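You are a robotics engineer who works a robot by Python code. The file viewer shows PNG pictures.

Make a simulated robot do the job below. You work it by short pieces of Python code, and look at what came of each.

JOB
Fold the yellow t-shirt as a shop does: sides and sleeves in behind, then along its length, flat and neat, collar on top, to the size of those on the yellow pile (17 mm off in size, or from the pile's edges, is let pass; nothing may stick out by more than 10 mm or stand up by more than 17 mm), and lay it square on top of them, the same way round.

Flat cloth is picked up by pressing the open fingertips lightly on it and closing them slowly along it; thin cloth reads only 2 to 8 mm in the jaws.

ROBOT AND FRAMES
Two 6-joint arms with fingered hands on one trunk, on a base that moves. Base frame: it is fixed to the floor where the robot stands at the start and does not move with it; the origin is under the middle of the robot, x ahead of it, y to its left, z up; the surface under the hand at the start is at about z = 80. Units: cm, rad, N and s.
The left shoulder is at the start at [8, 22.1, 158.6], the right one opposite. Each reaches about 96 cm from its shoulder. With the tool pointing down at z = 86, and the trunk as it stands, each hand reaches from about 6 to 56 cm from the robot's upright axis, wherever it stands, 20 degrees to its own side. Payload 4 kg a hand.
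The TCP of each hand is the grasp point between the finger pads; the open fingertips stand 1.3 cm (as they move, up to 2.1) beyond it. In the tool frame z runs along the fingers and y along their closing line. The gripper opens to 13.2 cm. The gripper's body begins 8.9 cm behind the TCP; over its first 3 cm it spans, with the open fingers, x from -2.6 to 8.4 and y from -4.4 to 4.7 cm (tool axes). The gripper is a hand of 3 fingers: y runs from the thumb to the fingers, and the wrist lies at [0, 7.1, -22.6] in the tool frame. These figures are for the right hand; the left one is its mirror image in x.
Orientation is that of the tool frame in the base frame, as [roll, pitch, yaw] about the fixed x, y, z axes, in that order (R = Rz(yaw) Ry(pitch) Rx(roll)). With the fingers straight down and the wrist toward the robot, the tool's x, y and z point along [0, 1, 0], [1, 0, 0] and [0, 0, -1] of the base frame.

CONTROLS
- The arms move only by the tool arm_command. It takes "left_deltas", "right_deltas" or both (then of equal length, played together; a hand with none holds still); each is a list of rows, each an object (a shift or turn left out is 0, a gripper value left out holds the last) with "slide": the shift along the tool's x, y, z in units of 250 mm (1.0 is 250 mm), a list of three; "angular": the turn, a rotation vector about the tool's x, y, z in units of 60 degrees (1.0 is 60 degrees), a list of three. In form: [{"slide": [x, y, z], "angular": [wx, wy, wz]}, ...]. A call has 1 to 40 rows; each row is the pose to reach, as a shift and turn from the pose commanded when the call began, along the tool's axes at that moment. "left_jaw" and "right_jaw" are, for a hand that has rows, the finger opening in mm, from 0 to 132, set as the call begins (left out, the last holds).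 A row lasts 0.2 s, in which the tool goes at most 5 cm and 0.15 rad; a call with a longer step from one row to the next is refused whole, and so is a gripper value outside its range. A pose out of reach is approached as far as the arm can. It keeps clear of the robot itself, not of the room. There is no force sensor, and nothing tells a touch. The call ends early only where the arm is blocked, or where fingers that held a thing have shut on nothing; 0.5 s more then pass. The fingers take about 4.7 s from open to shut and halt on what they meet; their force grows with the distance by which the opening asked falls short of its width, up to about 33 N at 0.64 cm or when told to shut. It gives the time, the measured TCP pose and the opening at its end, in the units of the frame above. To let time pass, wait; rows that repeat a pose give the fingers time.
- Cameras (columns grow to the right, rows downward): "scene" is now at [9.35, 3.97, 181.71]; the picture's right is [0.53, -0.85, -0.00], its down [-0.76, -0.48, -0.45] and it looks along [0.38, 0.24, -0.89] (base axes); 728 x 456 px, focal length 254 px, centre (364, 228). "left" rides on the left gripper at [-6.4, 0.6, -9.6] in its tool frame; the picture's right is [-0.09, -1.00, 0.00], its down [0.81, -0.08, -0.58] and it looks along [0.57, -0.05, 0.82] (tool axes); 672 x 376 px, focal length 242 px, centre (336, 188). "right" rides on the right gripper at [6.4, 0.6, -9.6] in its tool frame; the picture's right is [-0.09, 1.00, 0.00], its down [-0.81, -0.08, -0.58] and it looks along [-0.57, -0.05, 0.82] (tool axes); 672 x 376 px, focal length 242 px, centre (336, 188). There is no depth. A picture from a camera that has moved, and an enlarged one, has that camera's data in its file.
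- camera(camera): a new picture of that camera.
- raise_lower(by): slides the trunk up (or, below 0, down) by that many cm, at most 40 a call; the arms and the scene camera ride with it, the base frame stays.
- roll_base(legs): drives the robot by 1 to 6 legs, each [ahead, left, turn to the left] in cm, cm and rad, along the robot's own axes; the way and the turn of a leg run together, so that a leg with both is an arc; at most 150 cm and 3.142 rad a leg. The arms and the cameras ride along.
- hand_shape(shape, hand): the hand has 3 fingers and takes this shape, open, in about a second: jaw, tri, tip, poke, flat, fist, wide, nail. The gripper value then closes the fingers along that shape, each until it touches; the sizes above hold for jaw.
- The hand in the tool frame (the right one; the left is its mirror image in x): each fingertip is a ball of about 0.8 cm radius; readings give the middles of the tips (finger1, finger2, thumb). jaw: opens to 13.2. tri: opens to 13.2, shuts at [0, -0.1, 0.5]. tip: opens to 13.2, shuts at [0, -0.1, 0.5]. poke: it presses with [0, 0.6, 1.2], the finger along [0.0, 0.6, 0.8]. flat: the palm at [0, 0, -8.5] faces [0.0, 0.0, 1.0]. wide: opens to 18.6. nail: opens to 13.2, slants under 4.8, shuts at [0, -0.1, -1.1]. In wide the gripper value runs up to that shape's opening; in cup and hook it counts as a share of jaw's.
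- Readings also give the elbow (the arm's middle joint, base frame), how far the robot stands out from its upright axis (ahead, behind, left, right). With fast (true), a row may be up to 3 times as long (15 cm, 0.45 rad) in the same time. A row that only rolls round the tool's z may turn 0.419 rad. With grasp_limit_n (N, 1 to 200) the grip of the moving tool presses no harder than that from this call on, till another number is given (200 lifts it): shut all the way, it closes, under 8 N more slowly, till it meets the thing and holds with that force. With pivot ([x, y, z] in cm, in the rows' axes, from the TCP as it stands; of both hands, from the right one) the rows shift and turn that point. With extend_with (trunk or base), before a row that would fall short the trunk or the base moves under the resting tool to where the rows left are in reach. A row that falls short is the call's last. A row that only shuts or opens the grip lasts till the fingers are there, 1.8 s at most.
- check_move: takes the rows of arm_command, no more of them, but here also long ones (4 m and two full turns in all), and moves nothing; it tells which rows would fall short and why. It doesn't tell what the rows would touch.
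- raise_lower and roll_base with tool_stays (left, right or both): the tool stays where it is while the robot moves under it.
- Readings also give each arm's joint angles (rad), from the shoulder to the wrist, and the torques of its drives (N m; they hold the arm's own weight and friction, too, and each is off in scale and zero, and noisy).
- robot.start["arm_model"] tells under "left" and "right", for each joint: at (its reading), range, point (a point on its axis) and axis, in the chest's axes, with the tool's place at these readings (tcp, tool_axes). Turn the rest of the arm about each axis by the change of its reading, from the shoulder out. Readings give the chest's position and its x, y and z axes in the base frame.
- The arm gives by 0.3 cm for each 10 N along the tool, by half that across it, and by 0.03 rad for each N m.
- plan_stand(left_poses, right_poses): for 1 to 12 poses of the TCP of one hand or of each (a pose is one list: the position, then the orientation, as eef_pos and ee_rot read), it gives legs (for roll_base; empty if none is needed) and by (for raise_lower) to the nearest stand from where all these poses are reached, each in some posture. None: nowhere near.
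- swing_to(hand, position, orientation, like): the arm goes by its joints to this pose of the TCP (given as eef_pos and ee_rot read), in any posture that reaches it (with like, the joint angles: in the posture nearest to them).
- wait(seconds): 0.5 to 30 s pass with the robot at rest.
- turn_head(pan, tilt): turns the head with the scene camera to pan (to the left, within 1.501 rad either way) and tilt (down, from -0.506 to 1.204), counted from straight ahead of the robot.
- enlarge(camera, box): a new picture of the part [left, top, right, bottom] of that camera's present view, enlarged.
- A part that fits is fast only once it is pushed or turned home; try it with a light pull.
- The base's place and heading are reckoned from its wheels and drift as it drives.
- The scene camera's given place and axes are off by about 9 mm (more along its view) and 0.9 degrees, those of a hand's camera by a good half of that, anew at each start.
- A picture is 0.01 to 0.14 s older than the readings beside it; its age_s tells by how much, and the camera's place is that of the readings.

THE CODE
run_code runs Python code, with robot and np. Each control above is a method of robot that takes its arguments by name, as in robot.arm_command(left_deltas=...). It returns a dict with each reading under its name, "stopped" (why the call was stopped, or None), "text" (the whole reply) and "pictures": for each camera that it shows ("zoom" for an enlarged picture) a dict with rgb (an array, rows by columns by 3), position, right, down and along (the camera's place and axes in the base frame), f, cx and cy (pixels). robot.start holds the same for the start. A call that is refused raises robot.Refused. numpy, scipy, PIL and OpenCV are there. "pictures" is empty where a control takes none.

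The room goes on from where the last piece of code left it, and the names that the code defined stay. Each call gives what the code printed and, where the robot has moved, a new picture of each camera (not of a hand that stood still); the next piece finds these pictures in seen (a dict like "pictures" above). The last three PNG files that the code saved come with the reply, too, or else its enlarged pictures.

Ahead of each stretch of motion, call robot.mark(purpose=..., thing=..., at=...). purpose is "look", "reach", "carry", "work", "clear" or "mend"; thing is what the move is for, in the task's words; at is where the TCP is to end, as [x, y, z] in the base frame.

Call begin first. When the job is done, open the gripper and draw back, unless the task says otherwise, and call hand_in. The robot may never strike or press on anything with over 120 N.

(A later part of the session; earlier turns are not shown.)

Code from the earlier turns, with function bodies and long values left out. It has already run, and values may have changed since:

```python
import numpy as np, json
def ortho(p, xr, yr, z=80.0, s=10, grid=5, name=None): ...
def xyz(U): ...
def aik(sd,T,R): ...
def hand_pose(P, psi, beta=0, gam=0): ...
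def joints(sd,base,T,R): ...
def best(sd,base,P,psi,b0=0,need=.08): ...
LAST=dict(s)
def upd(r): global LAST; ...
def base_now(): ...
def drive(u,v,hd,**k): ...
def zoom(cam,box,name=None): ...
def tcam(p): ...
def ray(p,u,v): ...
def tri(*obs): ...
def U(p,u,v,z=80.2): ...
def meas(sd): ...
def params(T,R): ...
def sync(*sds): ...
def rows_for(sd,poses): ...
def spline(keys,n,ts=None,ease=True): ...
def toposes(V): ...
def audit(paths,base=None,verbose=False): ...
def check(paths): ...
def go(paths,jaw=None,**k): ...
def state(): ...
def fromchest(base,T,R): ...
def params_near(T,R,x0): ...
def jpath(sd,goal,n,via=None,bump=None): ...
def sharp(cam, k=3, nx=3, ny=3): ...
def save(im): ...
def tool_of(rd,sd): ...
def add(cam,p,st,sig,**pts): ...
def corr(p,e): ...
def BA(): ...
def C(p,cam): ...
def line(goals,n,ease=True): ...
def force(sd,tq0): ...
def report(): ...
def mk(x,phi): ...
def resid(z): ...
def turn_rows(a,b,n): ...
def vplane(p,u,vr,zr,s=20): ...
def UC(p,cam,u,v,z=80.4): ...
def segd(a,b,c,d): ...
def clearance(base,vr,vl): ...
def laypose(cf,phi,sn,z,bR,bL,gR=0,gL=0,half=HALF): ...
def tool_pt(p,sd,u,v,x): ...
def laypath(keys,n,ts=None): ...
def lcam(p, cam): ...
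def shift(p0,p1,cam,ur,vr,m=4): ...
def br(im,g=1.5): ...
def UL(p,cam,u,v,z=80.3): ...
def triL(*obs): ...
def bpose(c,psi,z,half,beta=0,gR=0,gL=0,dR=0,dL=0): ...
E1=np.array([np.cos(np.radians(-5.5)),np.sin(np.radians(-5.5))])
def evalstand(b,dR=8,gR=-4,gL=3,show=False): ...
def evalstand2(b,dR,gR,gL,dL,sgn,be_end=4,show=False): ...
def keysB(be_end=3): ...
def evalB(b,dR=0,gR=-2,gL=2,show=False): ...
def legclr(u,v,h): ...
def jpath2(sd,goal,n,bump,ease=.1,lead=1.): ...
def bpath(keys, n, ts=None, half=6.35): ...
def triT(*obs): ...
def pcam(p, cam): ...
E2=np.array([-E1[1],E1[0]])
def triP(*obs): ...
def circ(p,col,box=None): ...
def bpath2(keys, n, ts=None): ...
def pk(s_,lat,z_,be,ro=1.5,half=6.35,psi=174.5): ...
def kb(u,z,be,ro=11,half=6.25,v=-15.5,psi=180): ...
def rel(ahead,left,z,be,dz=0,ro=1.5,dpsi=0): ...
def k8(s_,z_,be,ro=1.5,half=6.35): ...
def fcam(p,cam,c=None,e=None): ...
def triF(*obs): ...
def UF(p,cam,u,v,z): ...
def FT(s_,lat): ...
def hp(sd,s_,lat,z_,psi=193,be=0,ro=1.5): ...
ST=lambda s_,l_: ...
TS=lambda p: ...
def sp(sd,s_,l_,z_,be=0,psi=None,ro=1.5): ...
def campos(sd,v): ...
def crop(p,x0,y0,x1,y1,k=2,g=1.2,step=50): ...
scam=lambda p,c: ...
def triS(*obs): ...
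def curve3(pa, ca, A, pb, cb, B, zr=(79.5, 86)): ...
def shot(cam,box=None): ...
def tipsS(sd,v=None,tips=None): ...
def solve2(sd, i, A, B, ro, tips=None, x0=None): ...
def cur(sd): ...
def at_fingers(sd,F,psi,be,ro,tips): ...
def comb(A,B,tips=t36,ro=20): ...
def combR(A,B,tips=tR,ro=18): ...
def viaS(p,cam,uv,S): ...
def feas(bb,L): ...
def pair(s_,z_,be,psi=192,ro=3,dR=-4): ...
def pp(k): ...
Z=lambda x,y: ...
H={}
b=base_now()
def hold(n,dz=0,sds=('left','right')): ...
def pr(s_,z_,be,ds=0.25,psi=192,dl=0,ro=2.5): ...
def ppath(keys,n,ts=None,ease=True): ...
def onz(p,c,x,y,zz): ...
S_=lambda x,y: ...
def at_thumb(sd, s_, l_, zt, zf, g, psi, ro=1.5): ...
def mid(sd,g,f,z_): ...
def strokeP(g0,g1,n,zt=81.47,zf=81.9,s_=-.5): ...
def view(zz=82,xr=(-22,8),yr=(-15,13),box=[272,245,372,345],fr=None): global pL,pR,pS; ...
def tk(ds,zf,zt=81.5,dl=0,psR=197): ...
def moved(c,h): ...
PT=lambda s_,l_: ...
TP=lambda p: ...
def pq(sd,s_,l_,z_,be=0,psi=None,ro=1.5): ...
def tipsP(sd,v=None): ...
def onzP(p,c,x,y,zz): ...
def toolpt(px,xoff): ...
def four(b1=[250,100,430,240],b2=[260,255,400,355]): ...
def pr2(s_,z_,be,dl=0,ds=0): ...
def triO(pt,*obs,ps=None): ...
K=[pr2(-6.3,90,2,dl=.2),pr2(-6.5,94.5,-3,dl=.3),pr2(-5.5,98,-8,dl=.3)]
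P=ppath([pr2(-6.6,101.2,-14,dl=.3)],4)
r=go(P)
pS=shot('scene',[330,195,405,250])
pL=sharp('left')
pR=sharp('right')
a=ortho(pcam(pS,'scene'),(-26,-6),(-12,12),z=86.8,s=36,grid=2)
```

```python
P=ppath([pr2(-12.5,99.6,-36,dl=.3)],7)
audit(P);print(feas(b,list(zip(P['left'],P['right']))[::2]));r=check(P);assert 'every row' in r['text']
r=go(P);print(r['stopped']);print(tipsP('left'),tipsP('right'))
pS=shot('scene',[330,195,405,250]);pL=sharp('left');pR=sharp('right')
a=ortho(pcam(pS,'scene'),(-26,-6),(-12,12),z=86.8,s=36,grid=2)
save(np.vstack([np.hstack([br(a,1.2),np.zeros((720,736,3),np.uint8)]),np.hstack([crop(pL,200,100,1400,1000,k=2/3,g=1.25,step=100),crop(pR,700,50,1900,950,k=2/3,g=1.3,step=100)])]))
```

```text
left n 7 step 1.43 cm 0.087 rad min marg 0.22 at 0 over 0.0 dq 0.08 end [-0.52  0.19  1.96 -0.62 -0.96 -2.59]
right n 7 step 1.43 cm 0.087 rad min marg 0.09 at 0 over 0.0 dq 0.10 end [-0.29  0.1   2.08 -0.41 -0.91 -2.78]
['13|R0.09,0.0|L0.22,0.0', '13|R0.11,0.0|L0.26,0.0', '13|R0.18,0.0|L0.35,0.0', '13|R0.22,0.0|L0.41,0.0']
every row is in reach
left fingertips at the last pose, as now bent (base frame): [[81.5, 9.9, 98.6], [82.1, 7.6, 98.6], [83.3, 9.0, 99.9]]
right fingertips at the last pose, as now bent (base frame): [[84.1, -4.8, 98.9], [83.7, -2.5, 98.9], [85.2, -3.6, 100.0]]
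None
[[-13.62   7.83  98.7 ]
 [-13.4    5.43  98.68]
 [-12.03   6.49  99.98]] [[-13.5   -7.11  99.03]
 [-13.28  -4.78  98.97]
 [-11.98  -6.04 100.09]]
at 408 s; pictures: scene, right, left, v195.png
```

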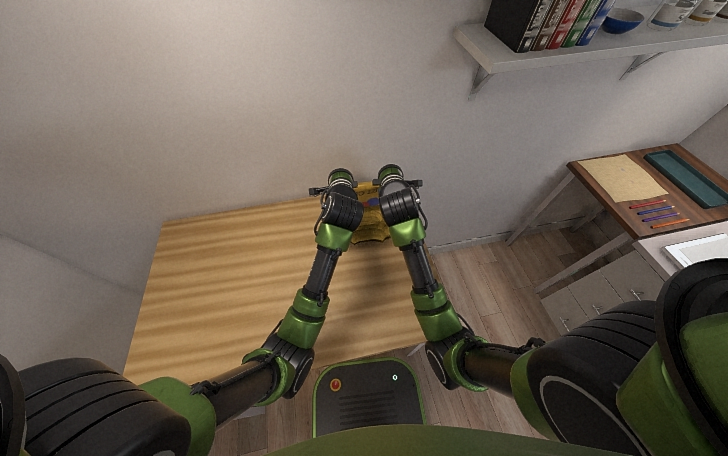

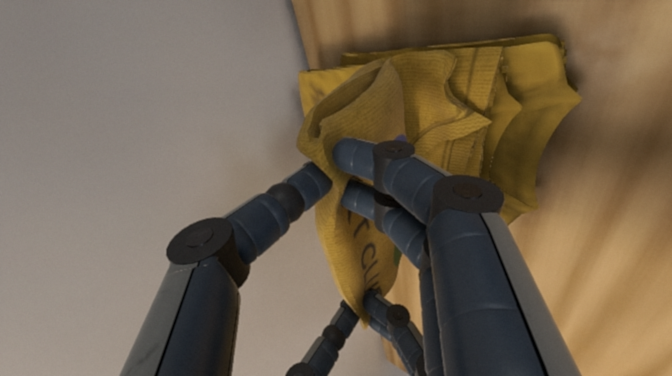

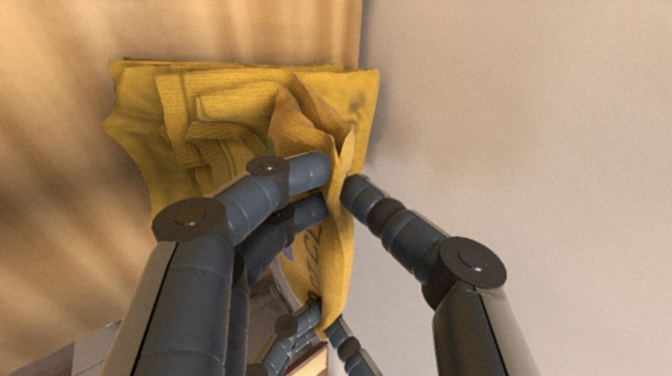

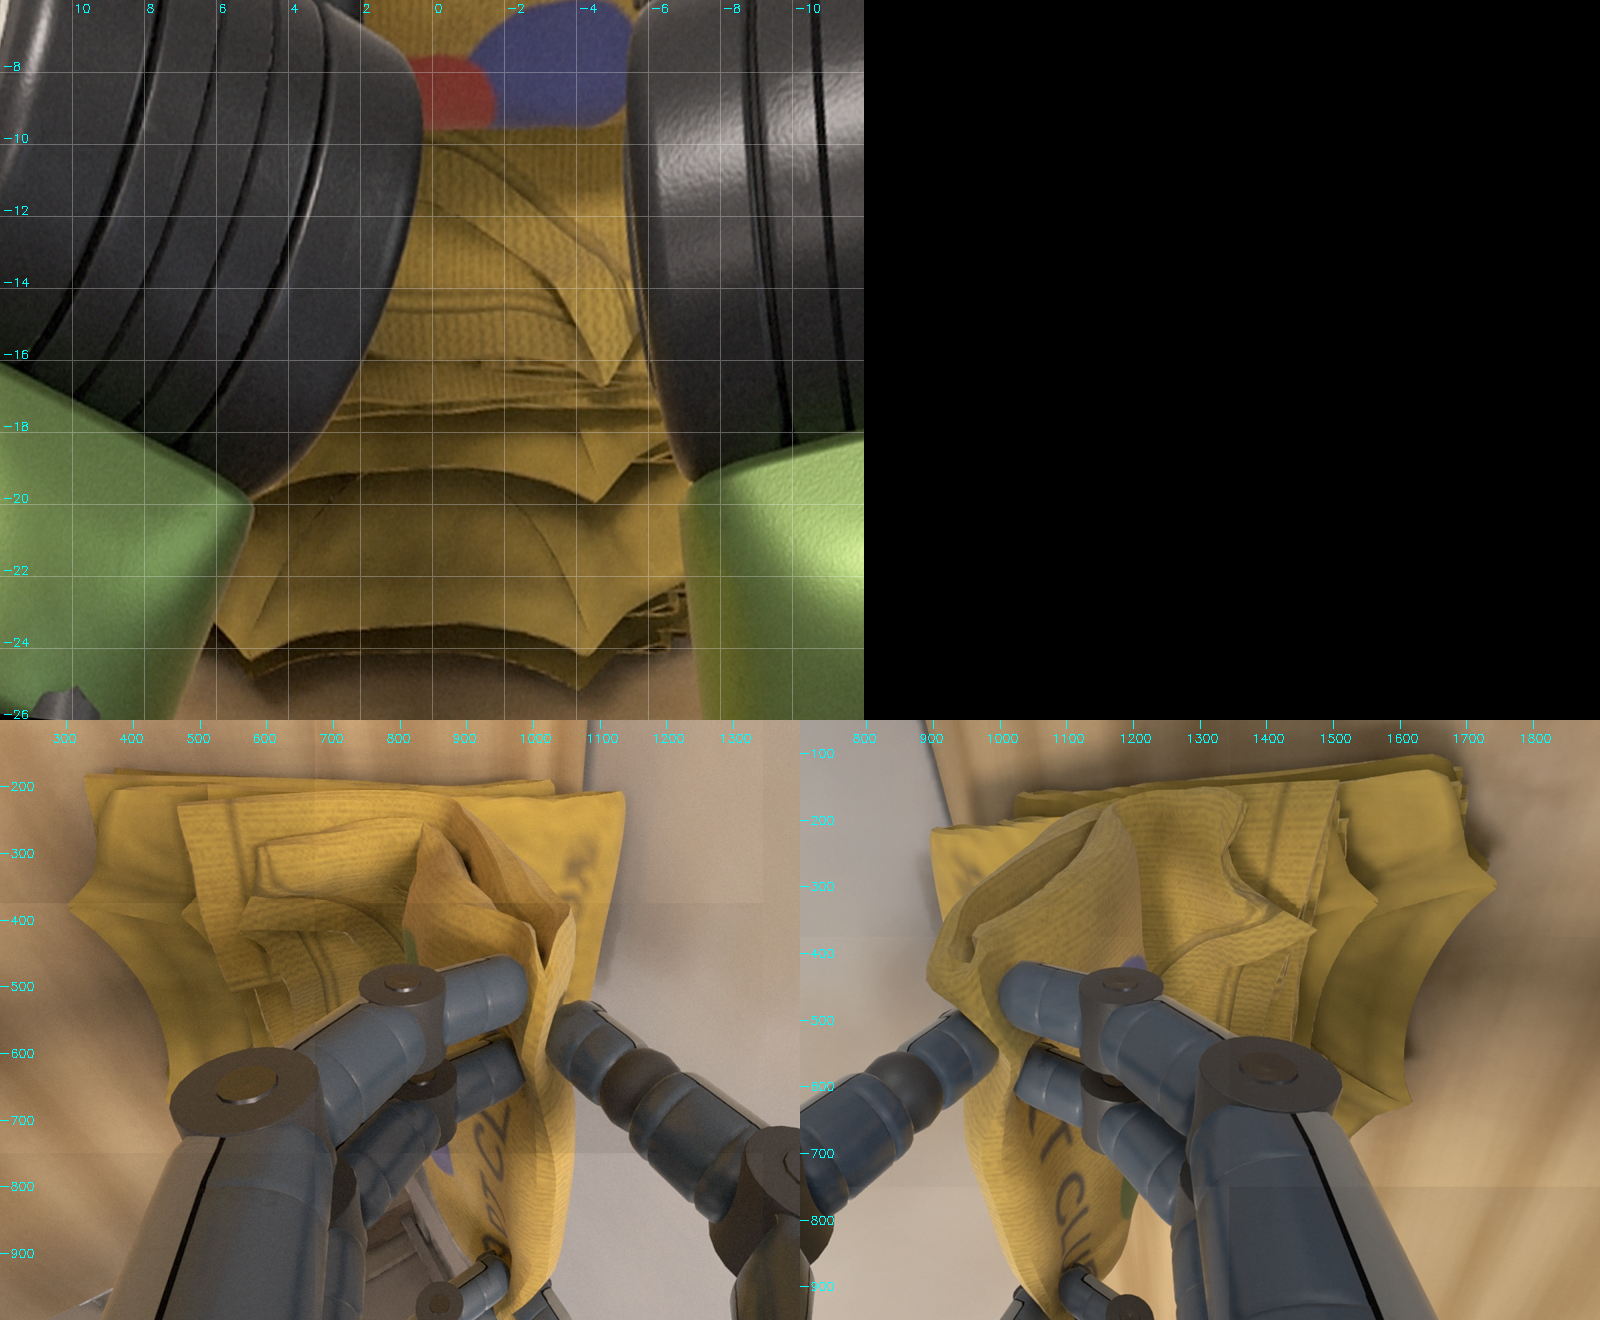

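```python
K=[pr2(-7.5,99.8,-26,dl=.3),pr2(-3.3,97.4,-19,dl=.35),pr2(0.3,93.2,-16,dl=.4),pr2(2.0,89.6,-16,dl=.4),pr2(2.1,88.5,-17,dl=.4)]
P=ppath(K,14,[0,.24,.45,.68,.9,1])
audit(P);print(feas(b,list(zip(P['left'],P['right']))[::3]));r=check(P);assert 'every row' in r['text']
def umax(v,g=0):
    T,R=hand_pose(v[:3],*v[3:]);return max((T+R@np.array(q))[0] for q in [(x,-4.6-g/30,-5.3) for x in (-1.2,1.2)]+[(x,-4.6,zz) for x in (-2.8,2.8) for zz in (-9,-13.8)])
print('max u',max(umax(v) for sd in P for v in P[sd]))
r=go(P);print(r['stopped']);print(tipsP('left'),tipsP('right'))
view(zz=87.8,xr=(-26,8),yr=(-14,14),box=[325,165,415,255],fr=pcam)
```

```text
left n 14 step 2.86 cm 0.066 rad min marg 0.26 at 5 over 0.0 dq 0.13 end [-0.34  0.64  1.08 -0.39 -0.8  -2.64]
right n 14 step 2.86 cm 0.066 rad min marg 0.12 at 5 over 0.0 dq 0.13 end [-0.19  0.57  1.21 -0.26 -0.82 -2.81]
['13|R0.21,0.0|L0.38,0.0', '13|R0.15,0.0|L0.30,0.0', '13|R0.13,0.0|L0.27,0.0', '13|R0.16,0.0|L0.32,0.0', '13|R0.19,0.0|L0.35,0.0']
every row is in reach
left fingertips at the last pose, as now bent (base frame): [[95.8, 12.3, 88.0], [96.3, 9.9, 87.9], [97.9, 11.4, 88.6]]
right fingertips at the last pose, as now bent (base frame): [[98.3, -2.5, 88.2], [98.0, -0.2, 88.2], [99.8, -1.2, 88.8]]
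max u 99.90981737713632
None
[[ 0.07  7.75 88.46]
 [ 0.17  5.33 88.35]
 [ 1.78  6.44 89.18]] [[ 0.81 -6.99 88.52]
 [ 1.01 -4.65 88.45]
 [ 2.6  -5.94 89.06]]
at 412 s; pictures: scene, right, left, v196.png
```

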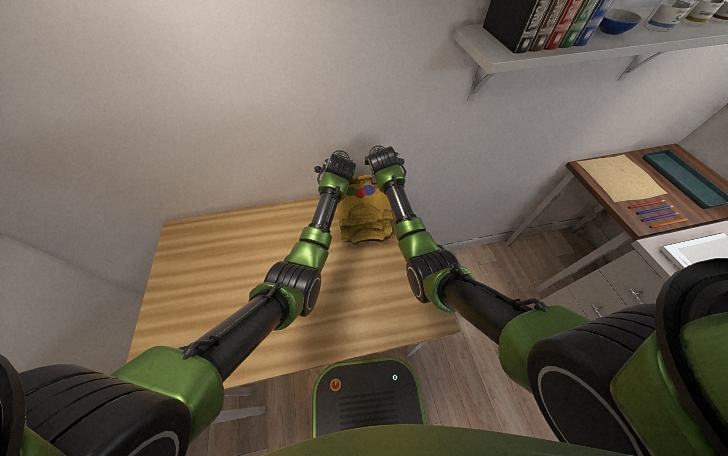

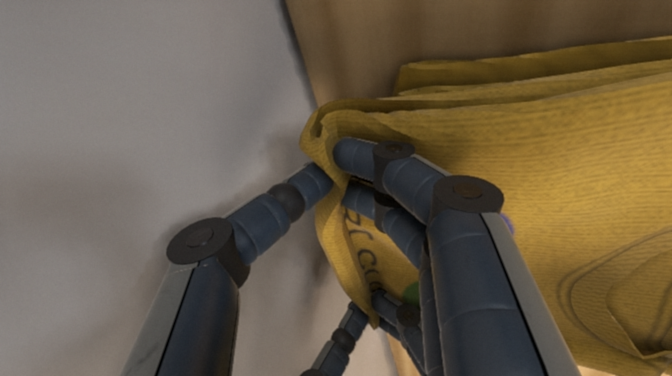

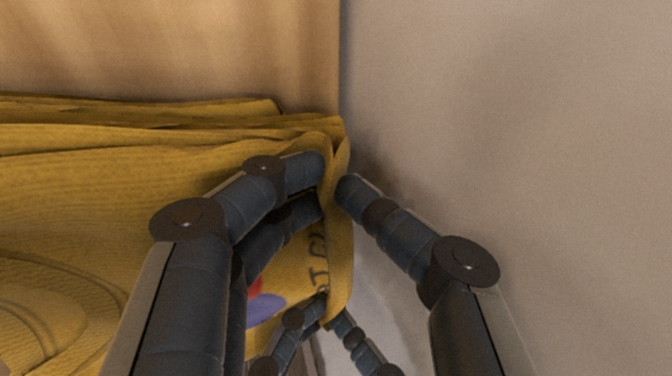

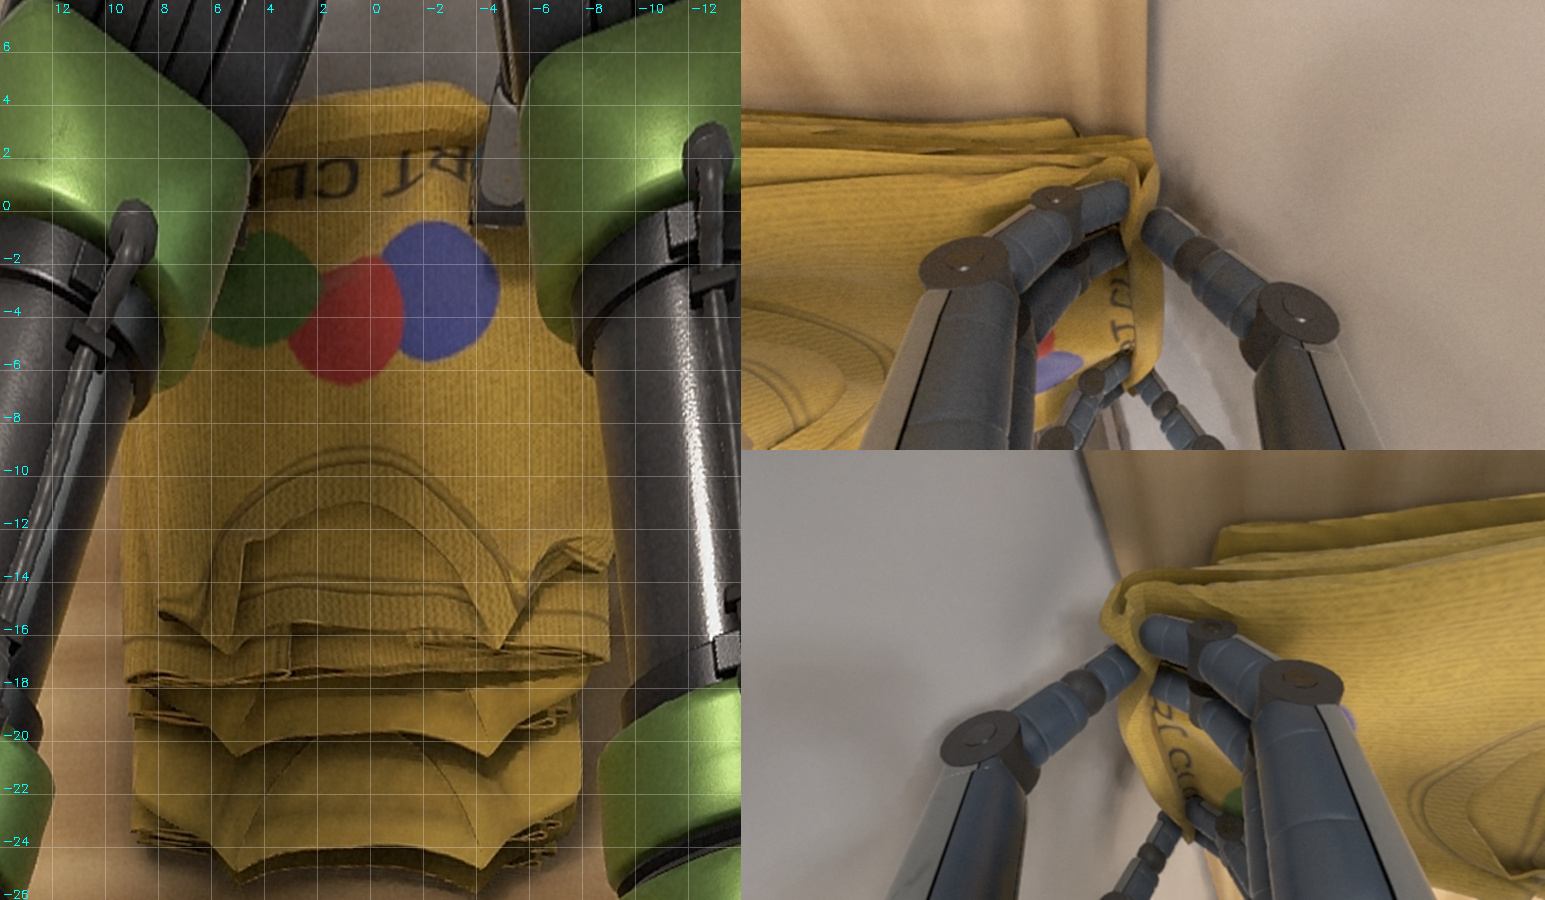

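```python
for sd in ('left','right'):
    m=params(*meas(sd));print(sd,'cmd',TP(cur(sd)).round(2),cur(sd)[2:].round(1),'meas',TP(m).round(2),m[2:].round(1),LAST[sd+'_joint torques'],LAST[sd+'_fingertips'],'umax',round(umax(m),2))
print(r['stopped'])
zL=shot('left',[380,150,600,376]);save(crop(zL,0,0,672,376,k=1.6,g=1.2))
P=ppath([pr2(0.2,88.35,-22,dl=.4)],4);audit(P);r=check(P);assert 'every row' in r['text']
r=go(P);print(r['stopped'])
for sd in ('left','right'):
    m=params(*meas(sd));print(sd,'cmd',TP(cur(sd)).round(2),cur(sd)[2:].round(1),'meas',TP(m).round(2),m[2:].round(1),LAST[sd+'_joint torques'],LAST[sd+'_fingertips'],'umax',round(umax(m),2))
view(zz=87.8,xr=(-26,8),yr=(-14,14),box=[325,165,415,255],fr=pcam)
```

```text
left cmd [2.1 6.8] [  88.5 -185.5  -17.     1.5] meas [1.52 6.49] [ 88.9 174.2 -19.6   1.2] [9.45, 19.96, -0.29, 4.7, -1.62, 2.58, 0.42] [[-1.25, 1.47, 0.45], [1.17, 1.4, 0.64], [0.05, -0.39, 0.37]] umax 98.94
right cmd [ 2.1 -5.9] [  88.5 -189.5  -17.    -1.5] meas [ 1.91 -5.88] [ 88.7 170.6 -17.3  -1.7] [-0.57, 24.16, -0.4, 4.68, -0.15, 0.36, 0.12] [[1.18, 0.97, 0.35], [-1.16, 0.95, 0.5], [0.01, -0.83, 0.38]] umax 98.42
None
left n 4 step 0.67 cm 0.030 rad min marg 0.37 at 0 over 0.0 dq 0.05 end [-0.37  0.53  1.23 -0.46 -0.77 -2.59]
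right n 4 step 0.67 cm 0.030 rad min marg 0.20 at 0 over 0.0 dq 0.05 end [-0.21  0.46  1.35 -0.31 -0.77 -2.78]
every row is in reach
left fingertips at the last pose, as now bent (base frame): [[93.7, 12.0, 87.5], [94.3, 9.6, 87.5], [95.7, 11.0, 88.4]]
right fingertips at the last pose, as now bent (base frame): [[96.5, -2.8, 88.0], [96.2, -0.4, 87.9], [97.9, -1.5, 88.7]]
None
left cmd [0.2 6.8] [  88.4 -185.5  -22.     1.5] meas [0.38 6.78] [ 88.4 174.5 -22.1   1.5] [-0.26, 14.26, -0.19, 5.09, -0.16, -0.09, 0.44] [[-1.33, 1.49, 0.55], [1.17, 1.16, 0.61], [0.05, -0.56, 0.4]] umax 97.53
right cmd [ 0.2 -5.9] [  88.4 -189.5  -22.    -1.5] meas [ 0.26 -5.86] [ 88.4 170.6 -22.4  -1.7] [-0.33, 19.21, -0.32, 4.05, -0.1, -0.04, 0.03] [[1.18, 0.97, 0.35], [-1.16, 0.94, 0.53], [0.01, -0.83, 0.38]] umax 96.16
at 415 s; pictures: scene, right, left, v197.png, v198.png
```

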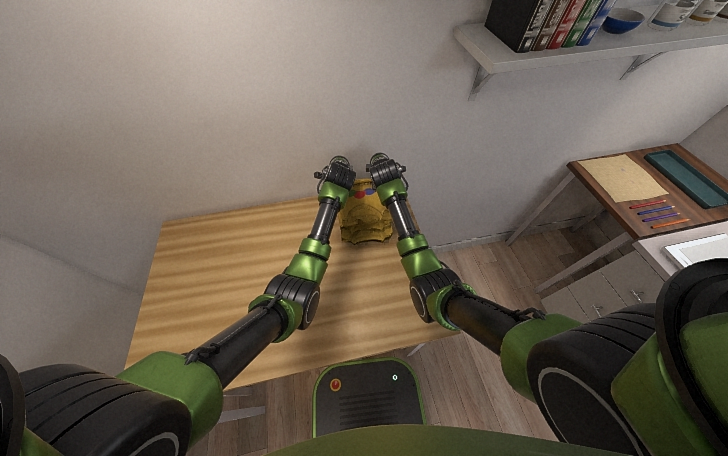

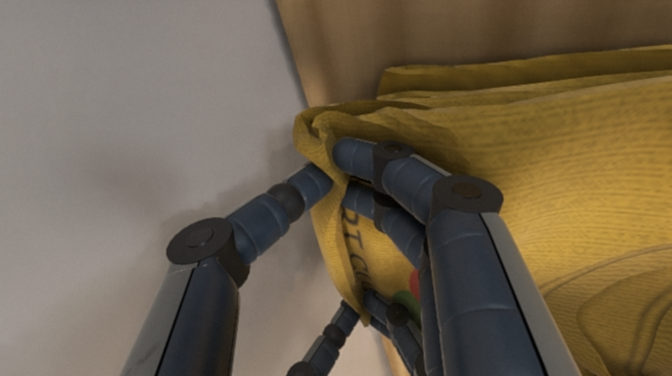

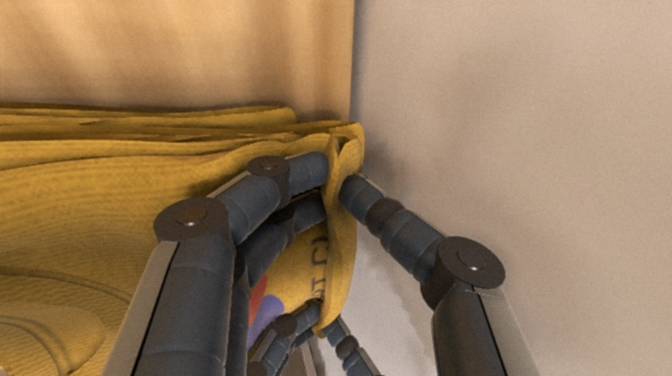

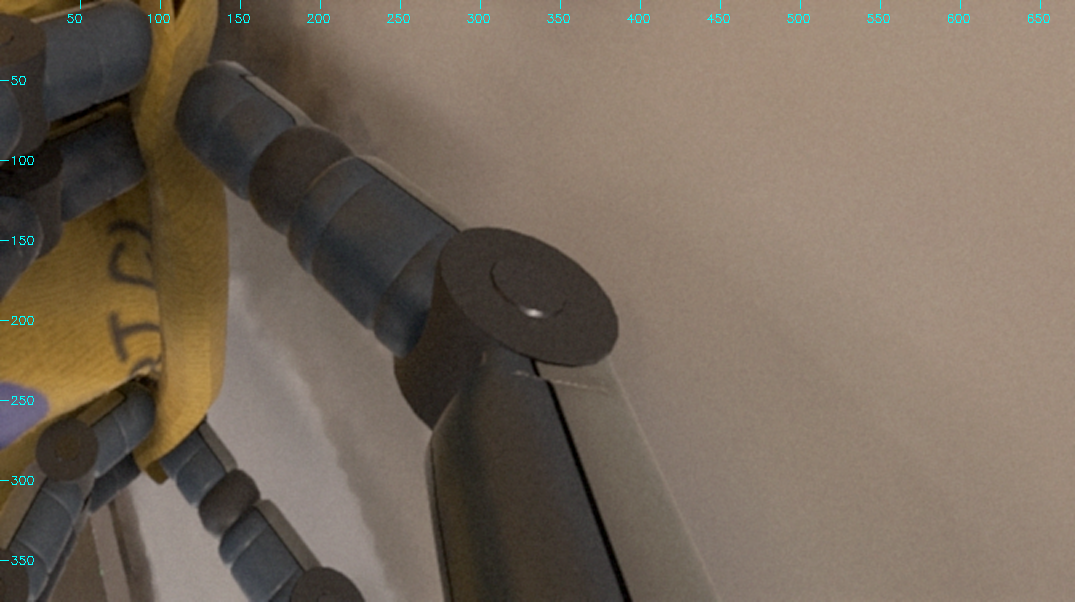

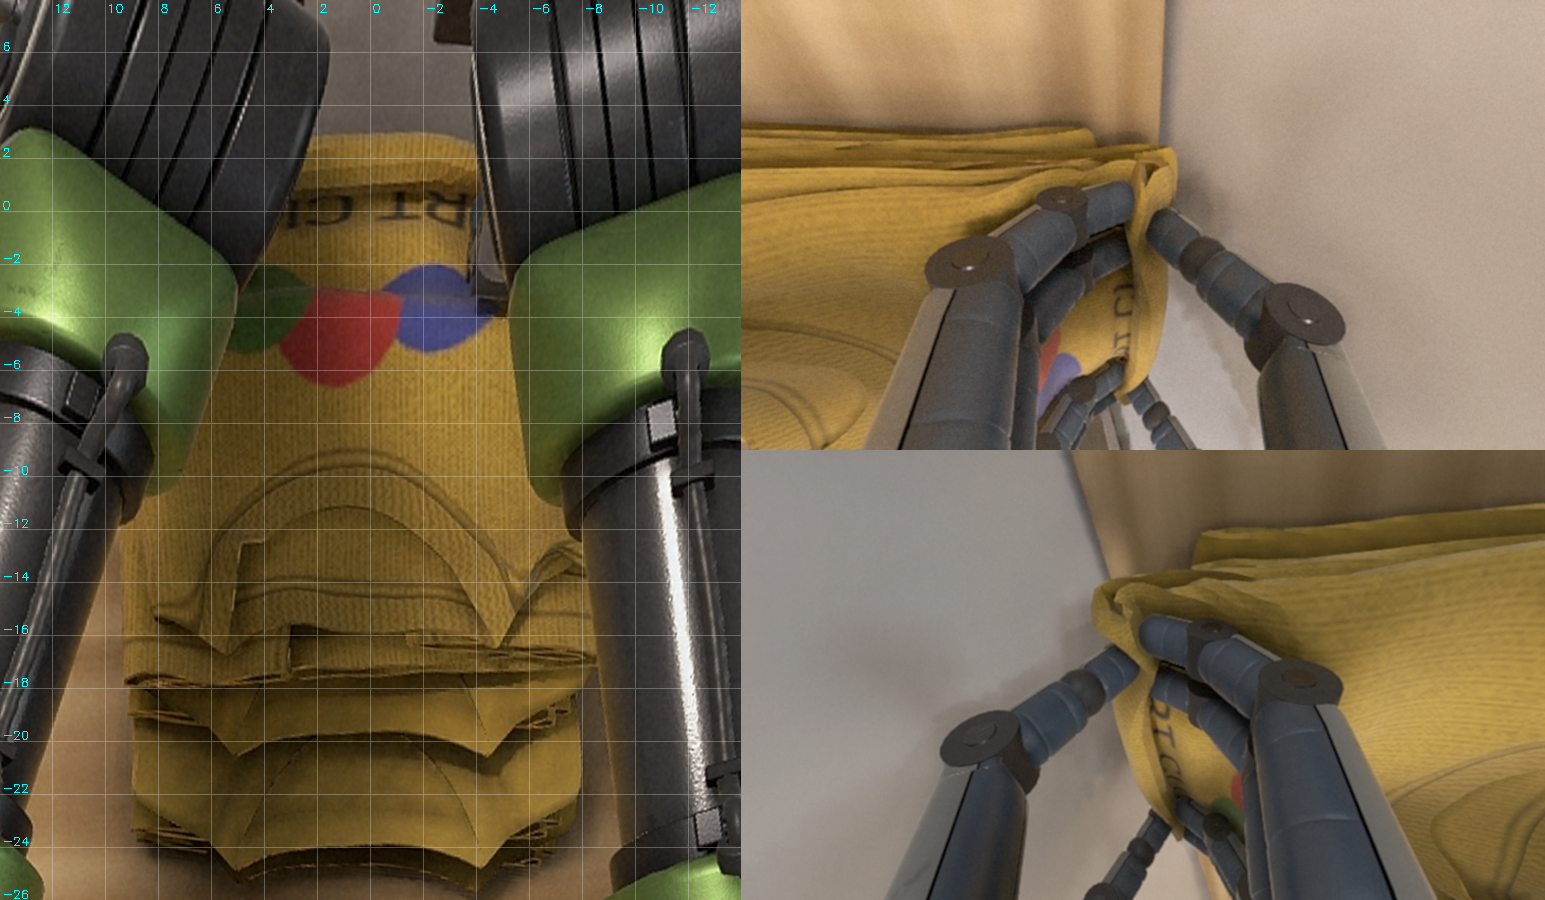

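```python
def toolpt2(p,sd,px,xoff):
    c=pcam(p,sd);T,R=meas(sd);o,d=ray(c,*px)
    Tp=np.r_[TP(T),T[2]];Rp=np.array([[*E1,0],[*E2,0],[0,0,1]])@R
    ot=Rp.T@(o-Tp);dt=Rp.T@d;return (ot+dt*(xoff-ot[0])/dt[0]).round(2)
pL=shot('left');pR=shot('right')
for px in ((467,263),(499,275),(440,250)): print(px,toolpt2(pL,'left',px,-1.2))
Tc,Rc=hand_pose([*PT(1.52,6.49),88.9],174.2,-19.6,1.2)
jc=toolpt2(pL,'left',(467,263),-1.2);ro_=np.linalg.norm(toolpt2(pL,'left',(499,275),-1.2)-jc)
print('wall u ~',(Tc+Rc@jc)[0]+ro_,ro_)
print(tipsP('left'),tipsP('right'))
ims=[]
for sd,b1,b2 in (('left',[230,80,430,230],[250,240,400,355]),('right',[250,70,450,220],[280,235,430,350])):
    p=shot(sd,b1);H[sd]=p;q=shot(sd,b2);H[sd+'2']=q;ims.append(np.hstack([crop(p,0,0,672,376,k=1.2,g=1.3),crop(q,0,0,672,376,k=1.2,g=1.3)]))
save(np.vstack(ims))
```

```text
(467, 263) [-1.2  -3.88 -4.32]
(499, 275) [-1.2  -4.71 -4.68]
(440, 250) [-1.2  -3.17 -3.86]
wall u ~ 99.4943654134603 0.9047098982546834
[[-1.03  8.11 87.75]
 [-0.73  5.6  87.88]
 [ 0.8   6.73 88.69]] [[-0.82 -6.97 88.17]
 [-0.59 -4.64 88.07]
 [ 0.92 -5.91 88.85]]
at 415 s; pictures: v199.png
```

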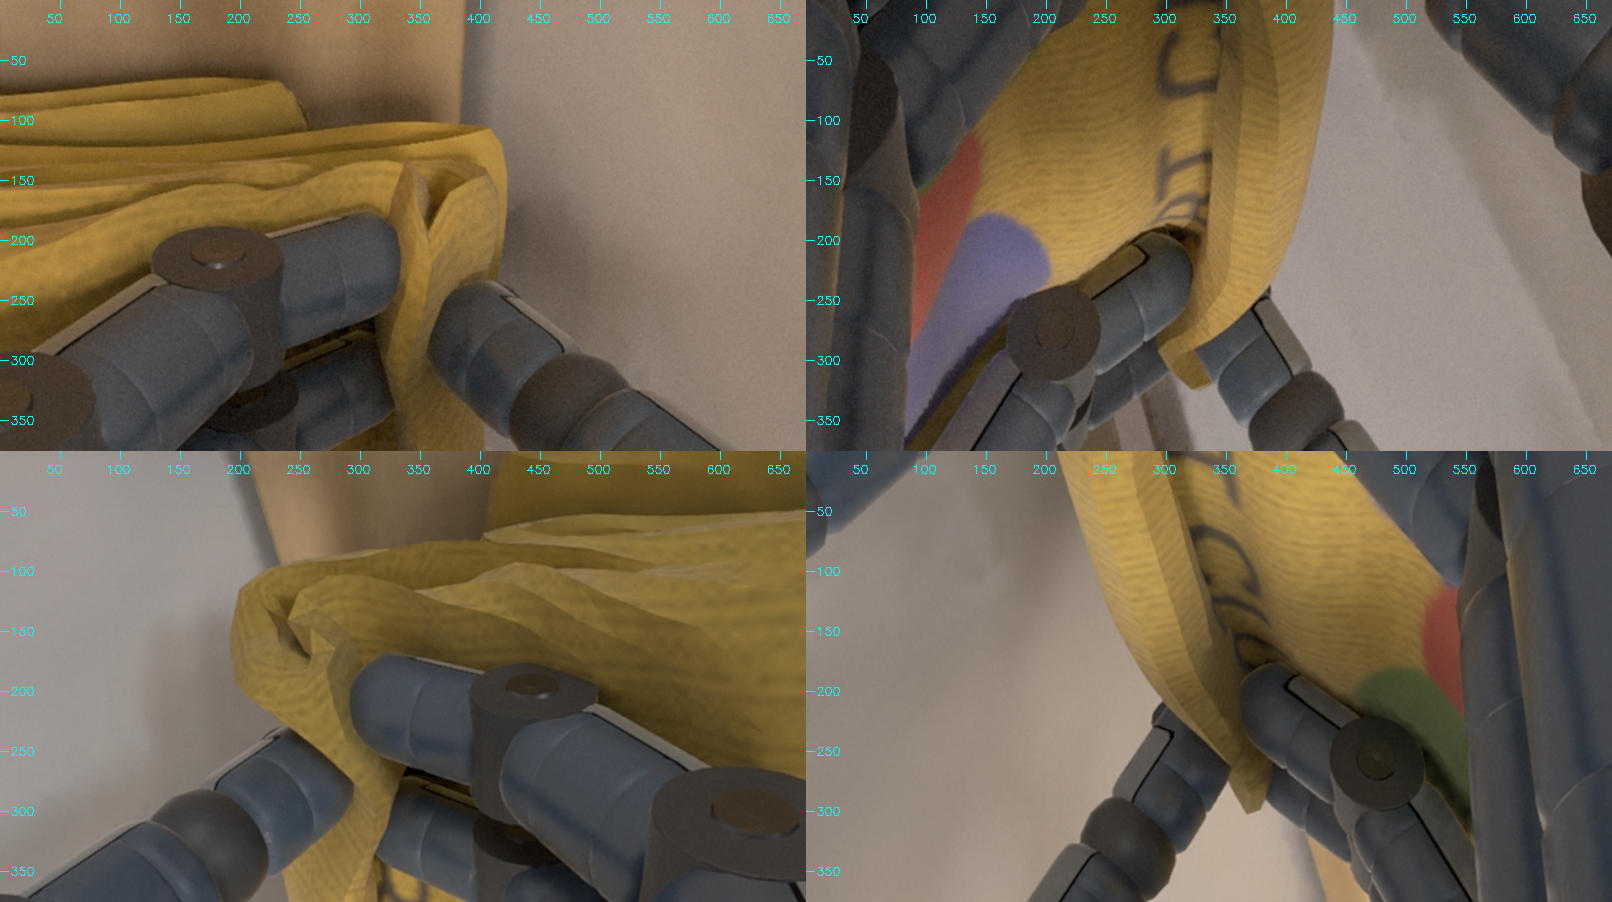

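```python
robot.mark(purpose='clear',thing='yellow t-shirt',at=[float(x) for x in xyz([*PT(-0.8,0.4),92.5])])
P=ppath([pr2(0.15,88.75,-22,dl=.4),pr2(0.1,89.2,-22,dl=.4),pr2(-0.8,92.5,-20,dl=.4)],8,[0,.3,.55,1],ease=False)
audit(P);print(max(umax(v,14) for sd in P for v in P[sd]));r=check(P);assert 'every row' in r['text']
r=go(P,jaw=14);print(r['stopped']);print(tipsP('left'),tipsP('right'))
view(zz=87.8,xr=(-26,8),yr=(-14,14),box=[325,165,415,255],fr=pcam)
pL=sharp('left');pR=sharp('right')
save(np.hstack([crop(pL,300,150,1300,1050,k=.9,g=1.25,step=100),crop(pR,750,100,1750,1000,k=.9,g=1.3,step=100)]))
```

```text
left n 8 step 1.32 cm 0.015 rad min marg 0.32 at 7 over 0.0 dq 0.05 end [-0.37  0.54  1.35 -0.39 -0.92 -2.68]
right n 8 step 1.32 cm 0.015 rad min marg 0.17 at 7 over 0.0 dq 0.05 end [-0.21  0.47  1.46 -0.26 -0.92 -2.83]
97.77204833729445
every row is in reach
left fingertips at the last pose, as now bent (base frame): [[92.9, 11.8, 91.8], [93.5, 9.5, 91.8], [94.9, 10.9, 92.6]]
right fingertips at the last pose, as now bent (base frame): [[95.5, -3.0, 92.2], [95.3, -0.6, 92.2], [96.9, -1.7, 92.8]]
None
[[-1.73  7.97 91.84]
 [-1.82  5.55 91.88]
 [ 0.36  6.8  92.92]] [[-1.87 -6.99 92.05]
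 [-1.84 -4.61 92.12]
 [ 0.1  -5.97 92.95]]
at 417 s; pictures: scene, right, left, v200.png, v201.png
```

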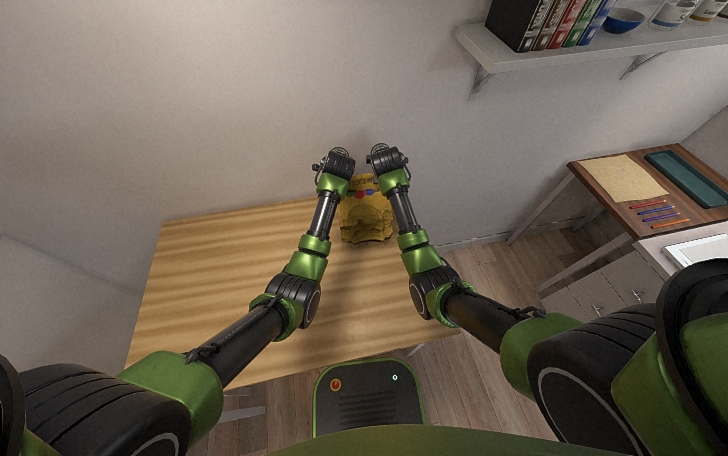

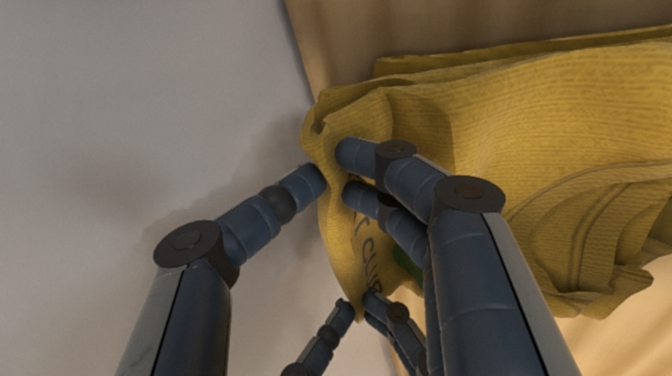

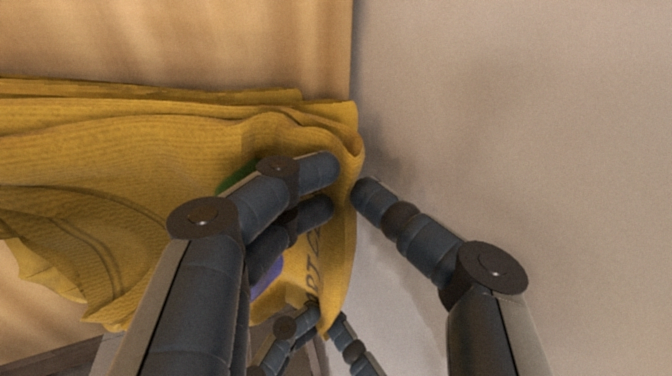

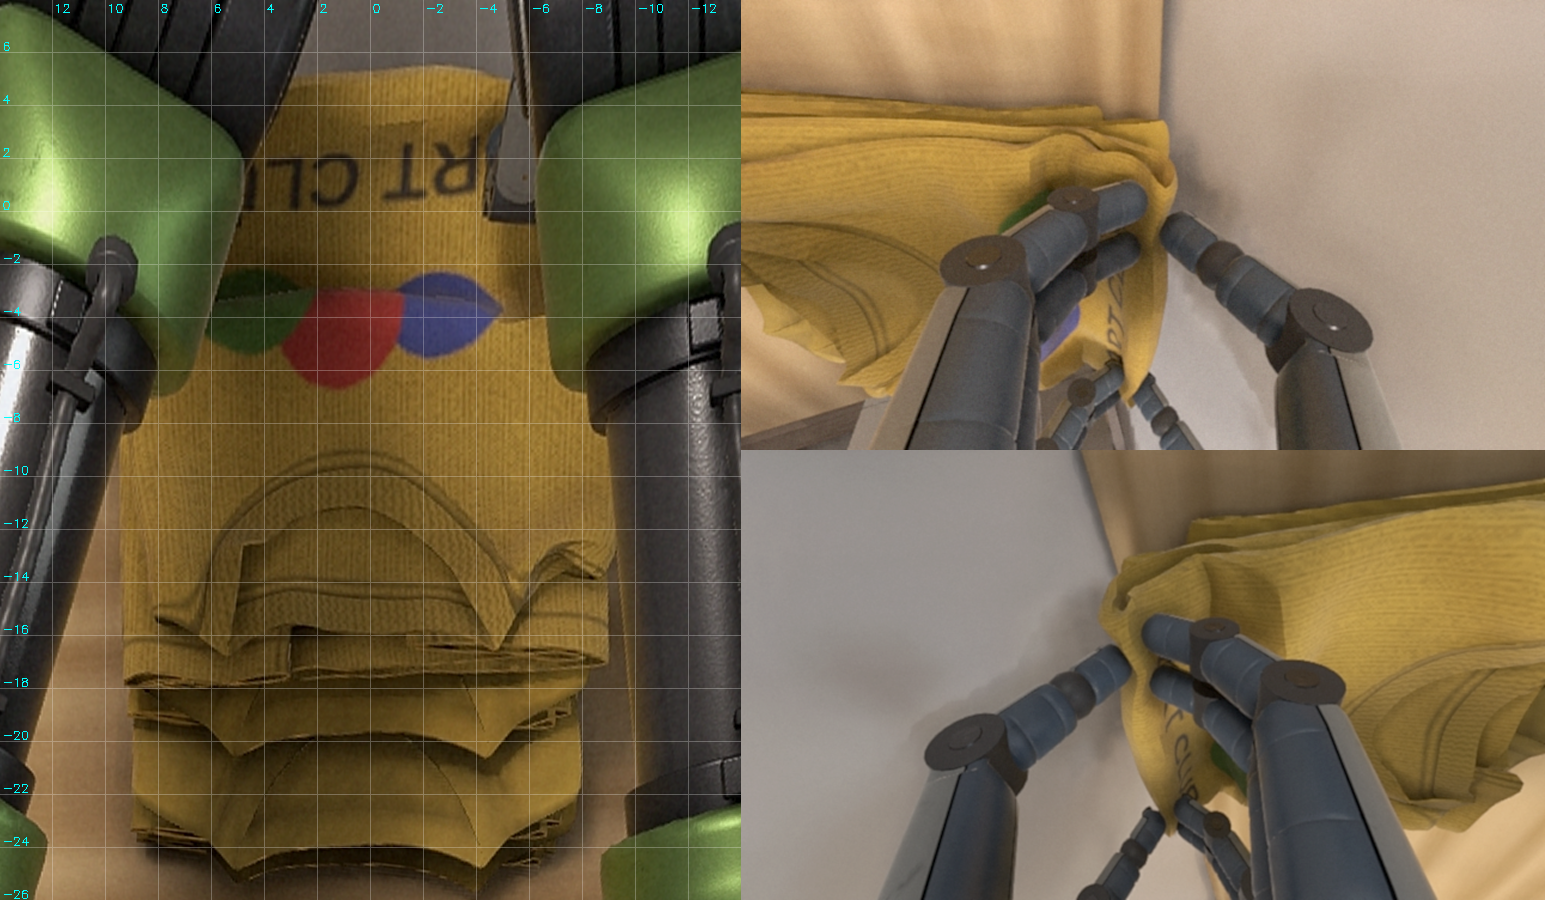

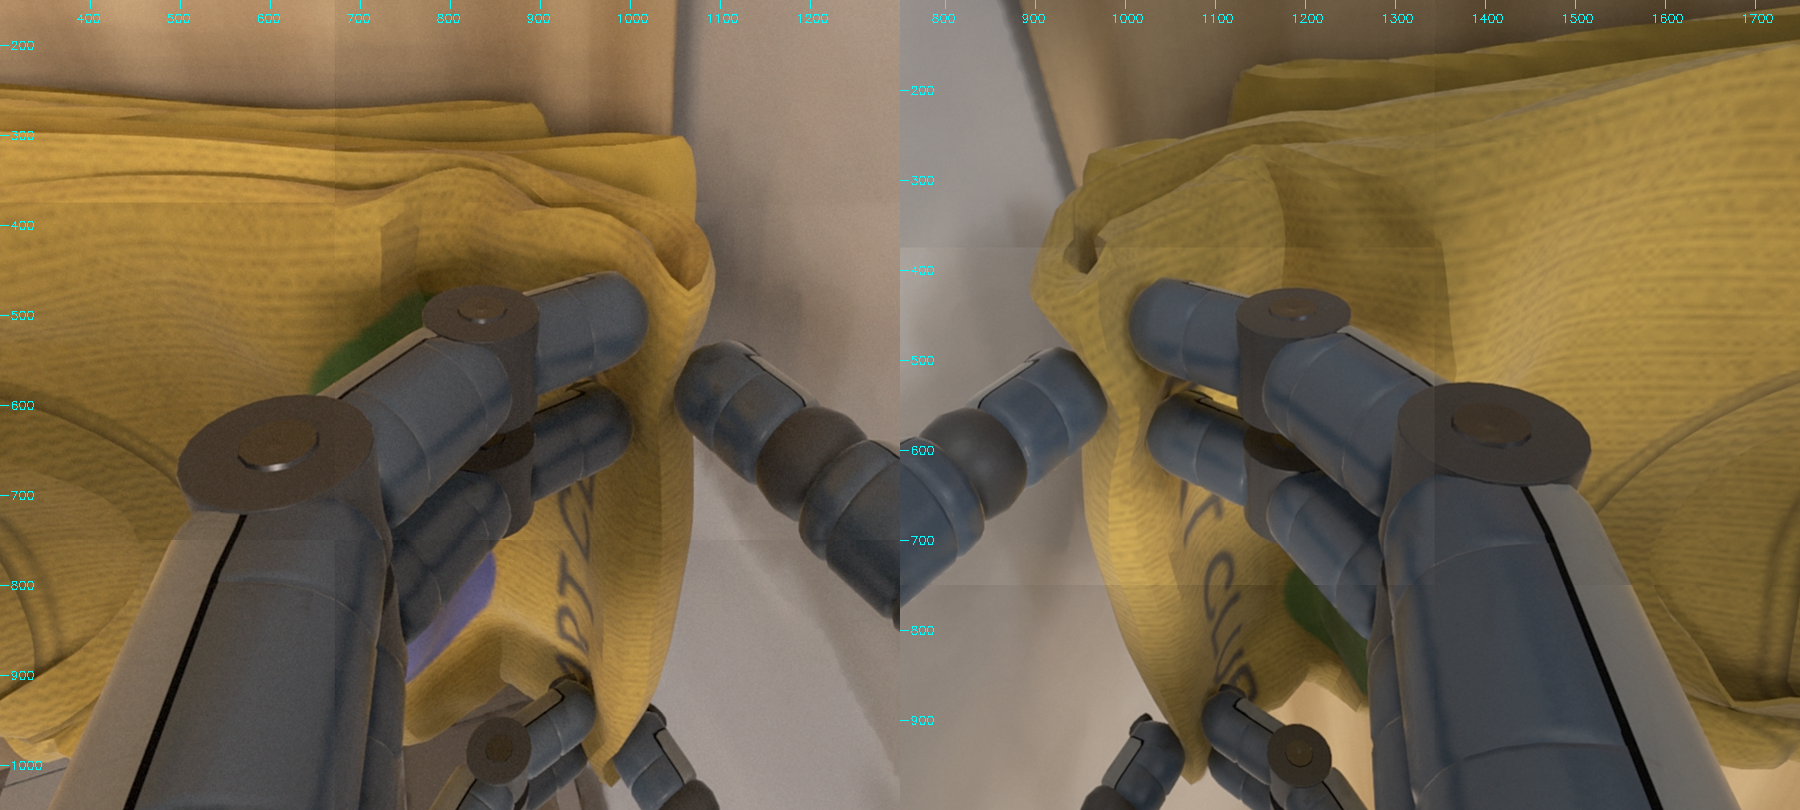

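```python
P=ppath([pr2(0.05,88.6,-22,dl=.4)],5)
r=go(P);print(r['stopped'],LAST['left_finger_gap'],LAST['right_finger_gap'])
P=ppath([pr2(0.0,89.0,-22,dl=.4)],3);print(max(umax(v,30) for sd in P for v in P[sd]))
r=go(P,jaw=30);print(r['stopped'],LAST['left_finger_gap'],LAST['right_finger_gap']);print(tipsP('left'),tipsP('right'))
ims=[]
for sd,b1,b2 in (('left',[230,80,430,230],[250,240,400,355]),('right',[250,70,450,220],[280,235,430,350])):
    p=shot(sd,b1);H[sd]=p;q=shot(sd,b2);H[sd+'2']=q;ims.append(np.hstack([crop(p,0,0,672,376,k=1.2,g=1.3),crop(q,0,0,672,376,k=1.2,g=1.3)]))
save(np.vstack(ims))
```

```text
None 1.46 1.53
98.12198060586407
None 1.95 2.81
[[-1.61  7.92 88.2 ]
 [-1.58  5.49 88.18]
 [ 1.42  6.8  89.57]] [[-2.17 -6.92 88.09]
 [-2.02 -4.6  88.2 ]
 [ 2.18 -6.02 89.91]]
at 421 s; pictures: scene, right, left, v202.png
```

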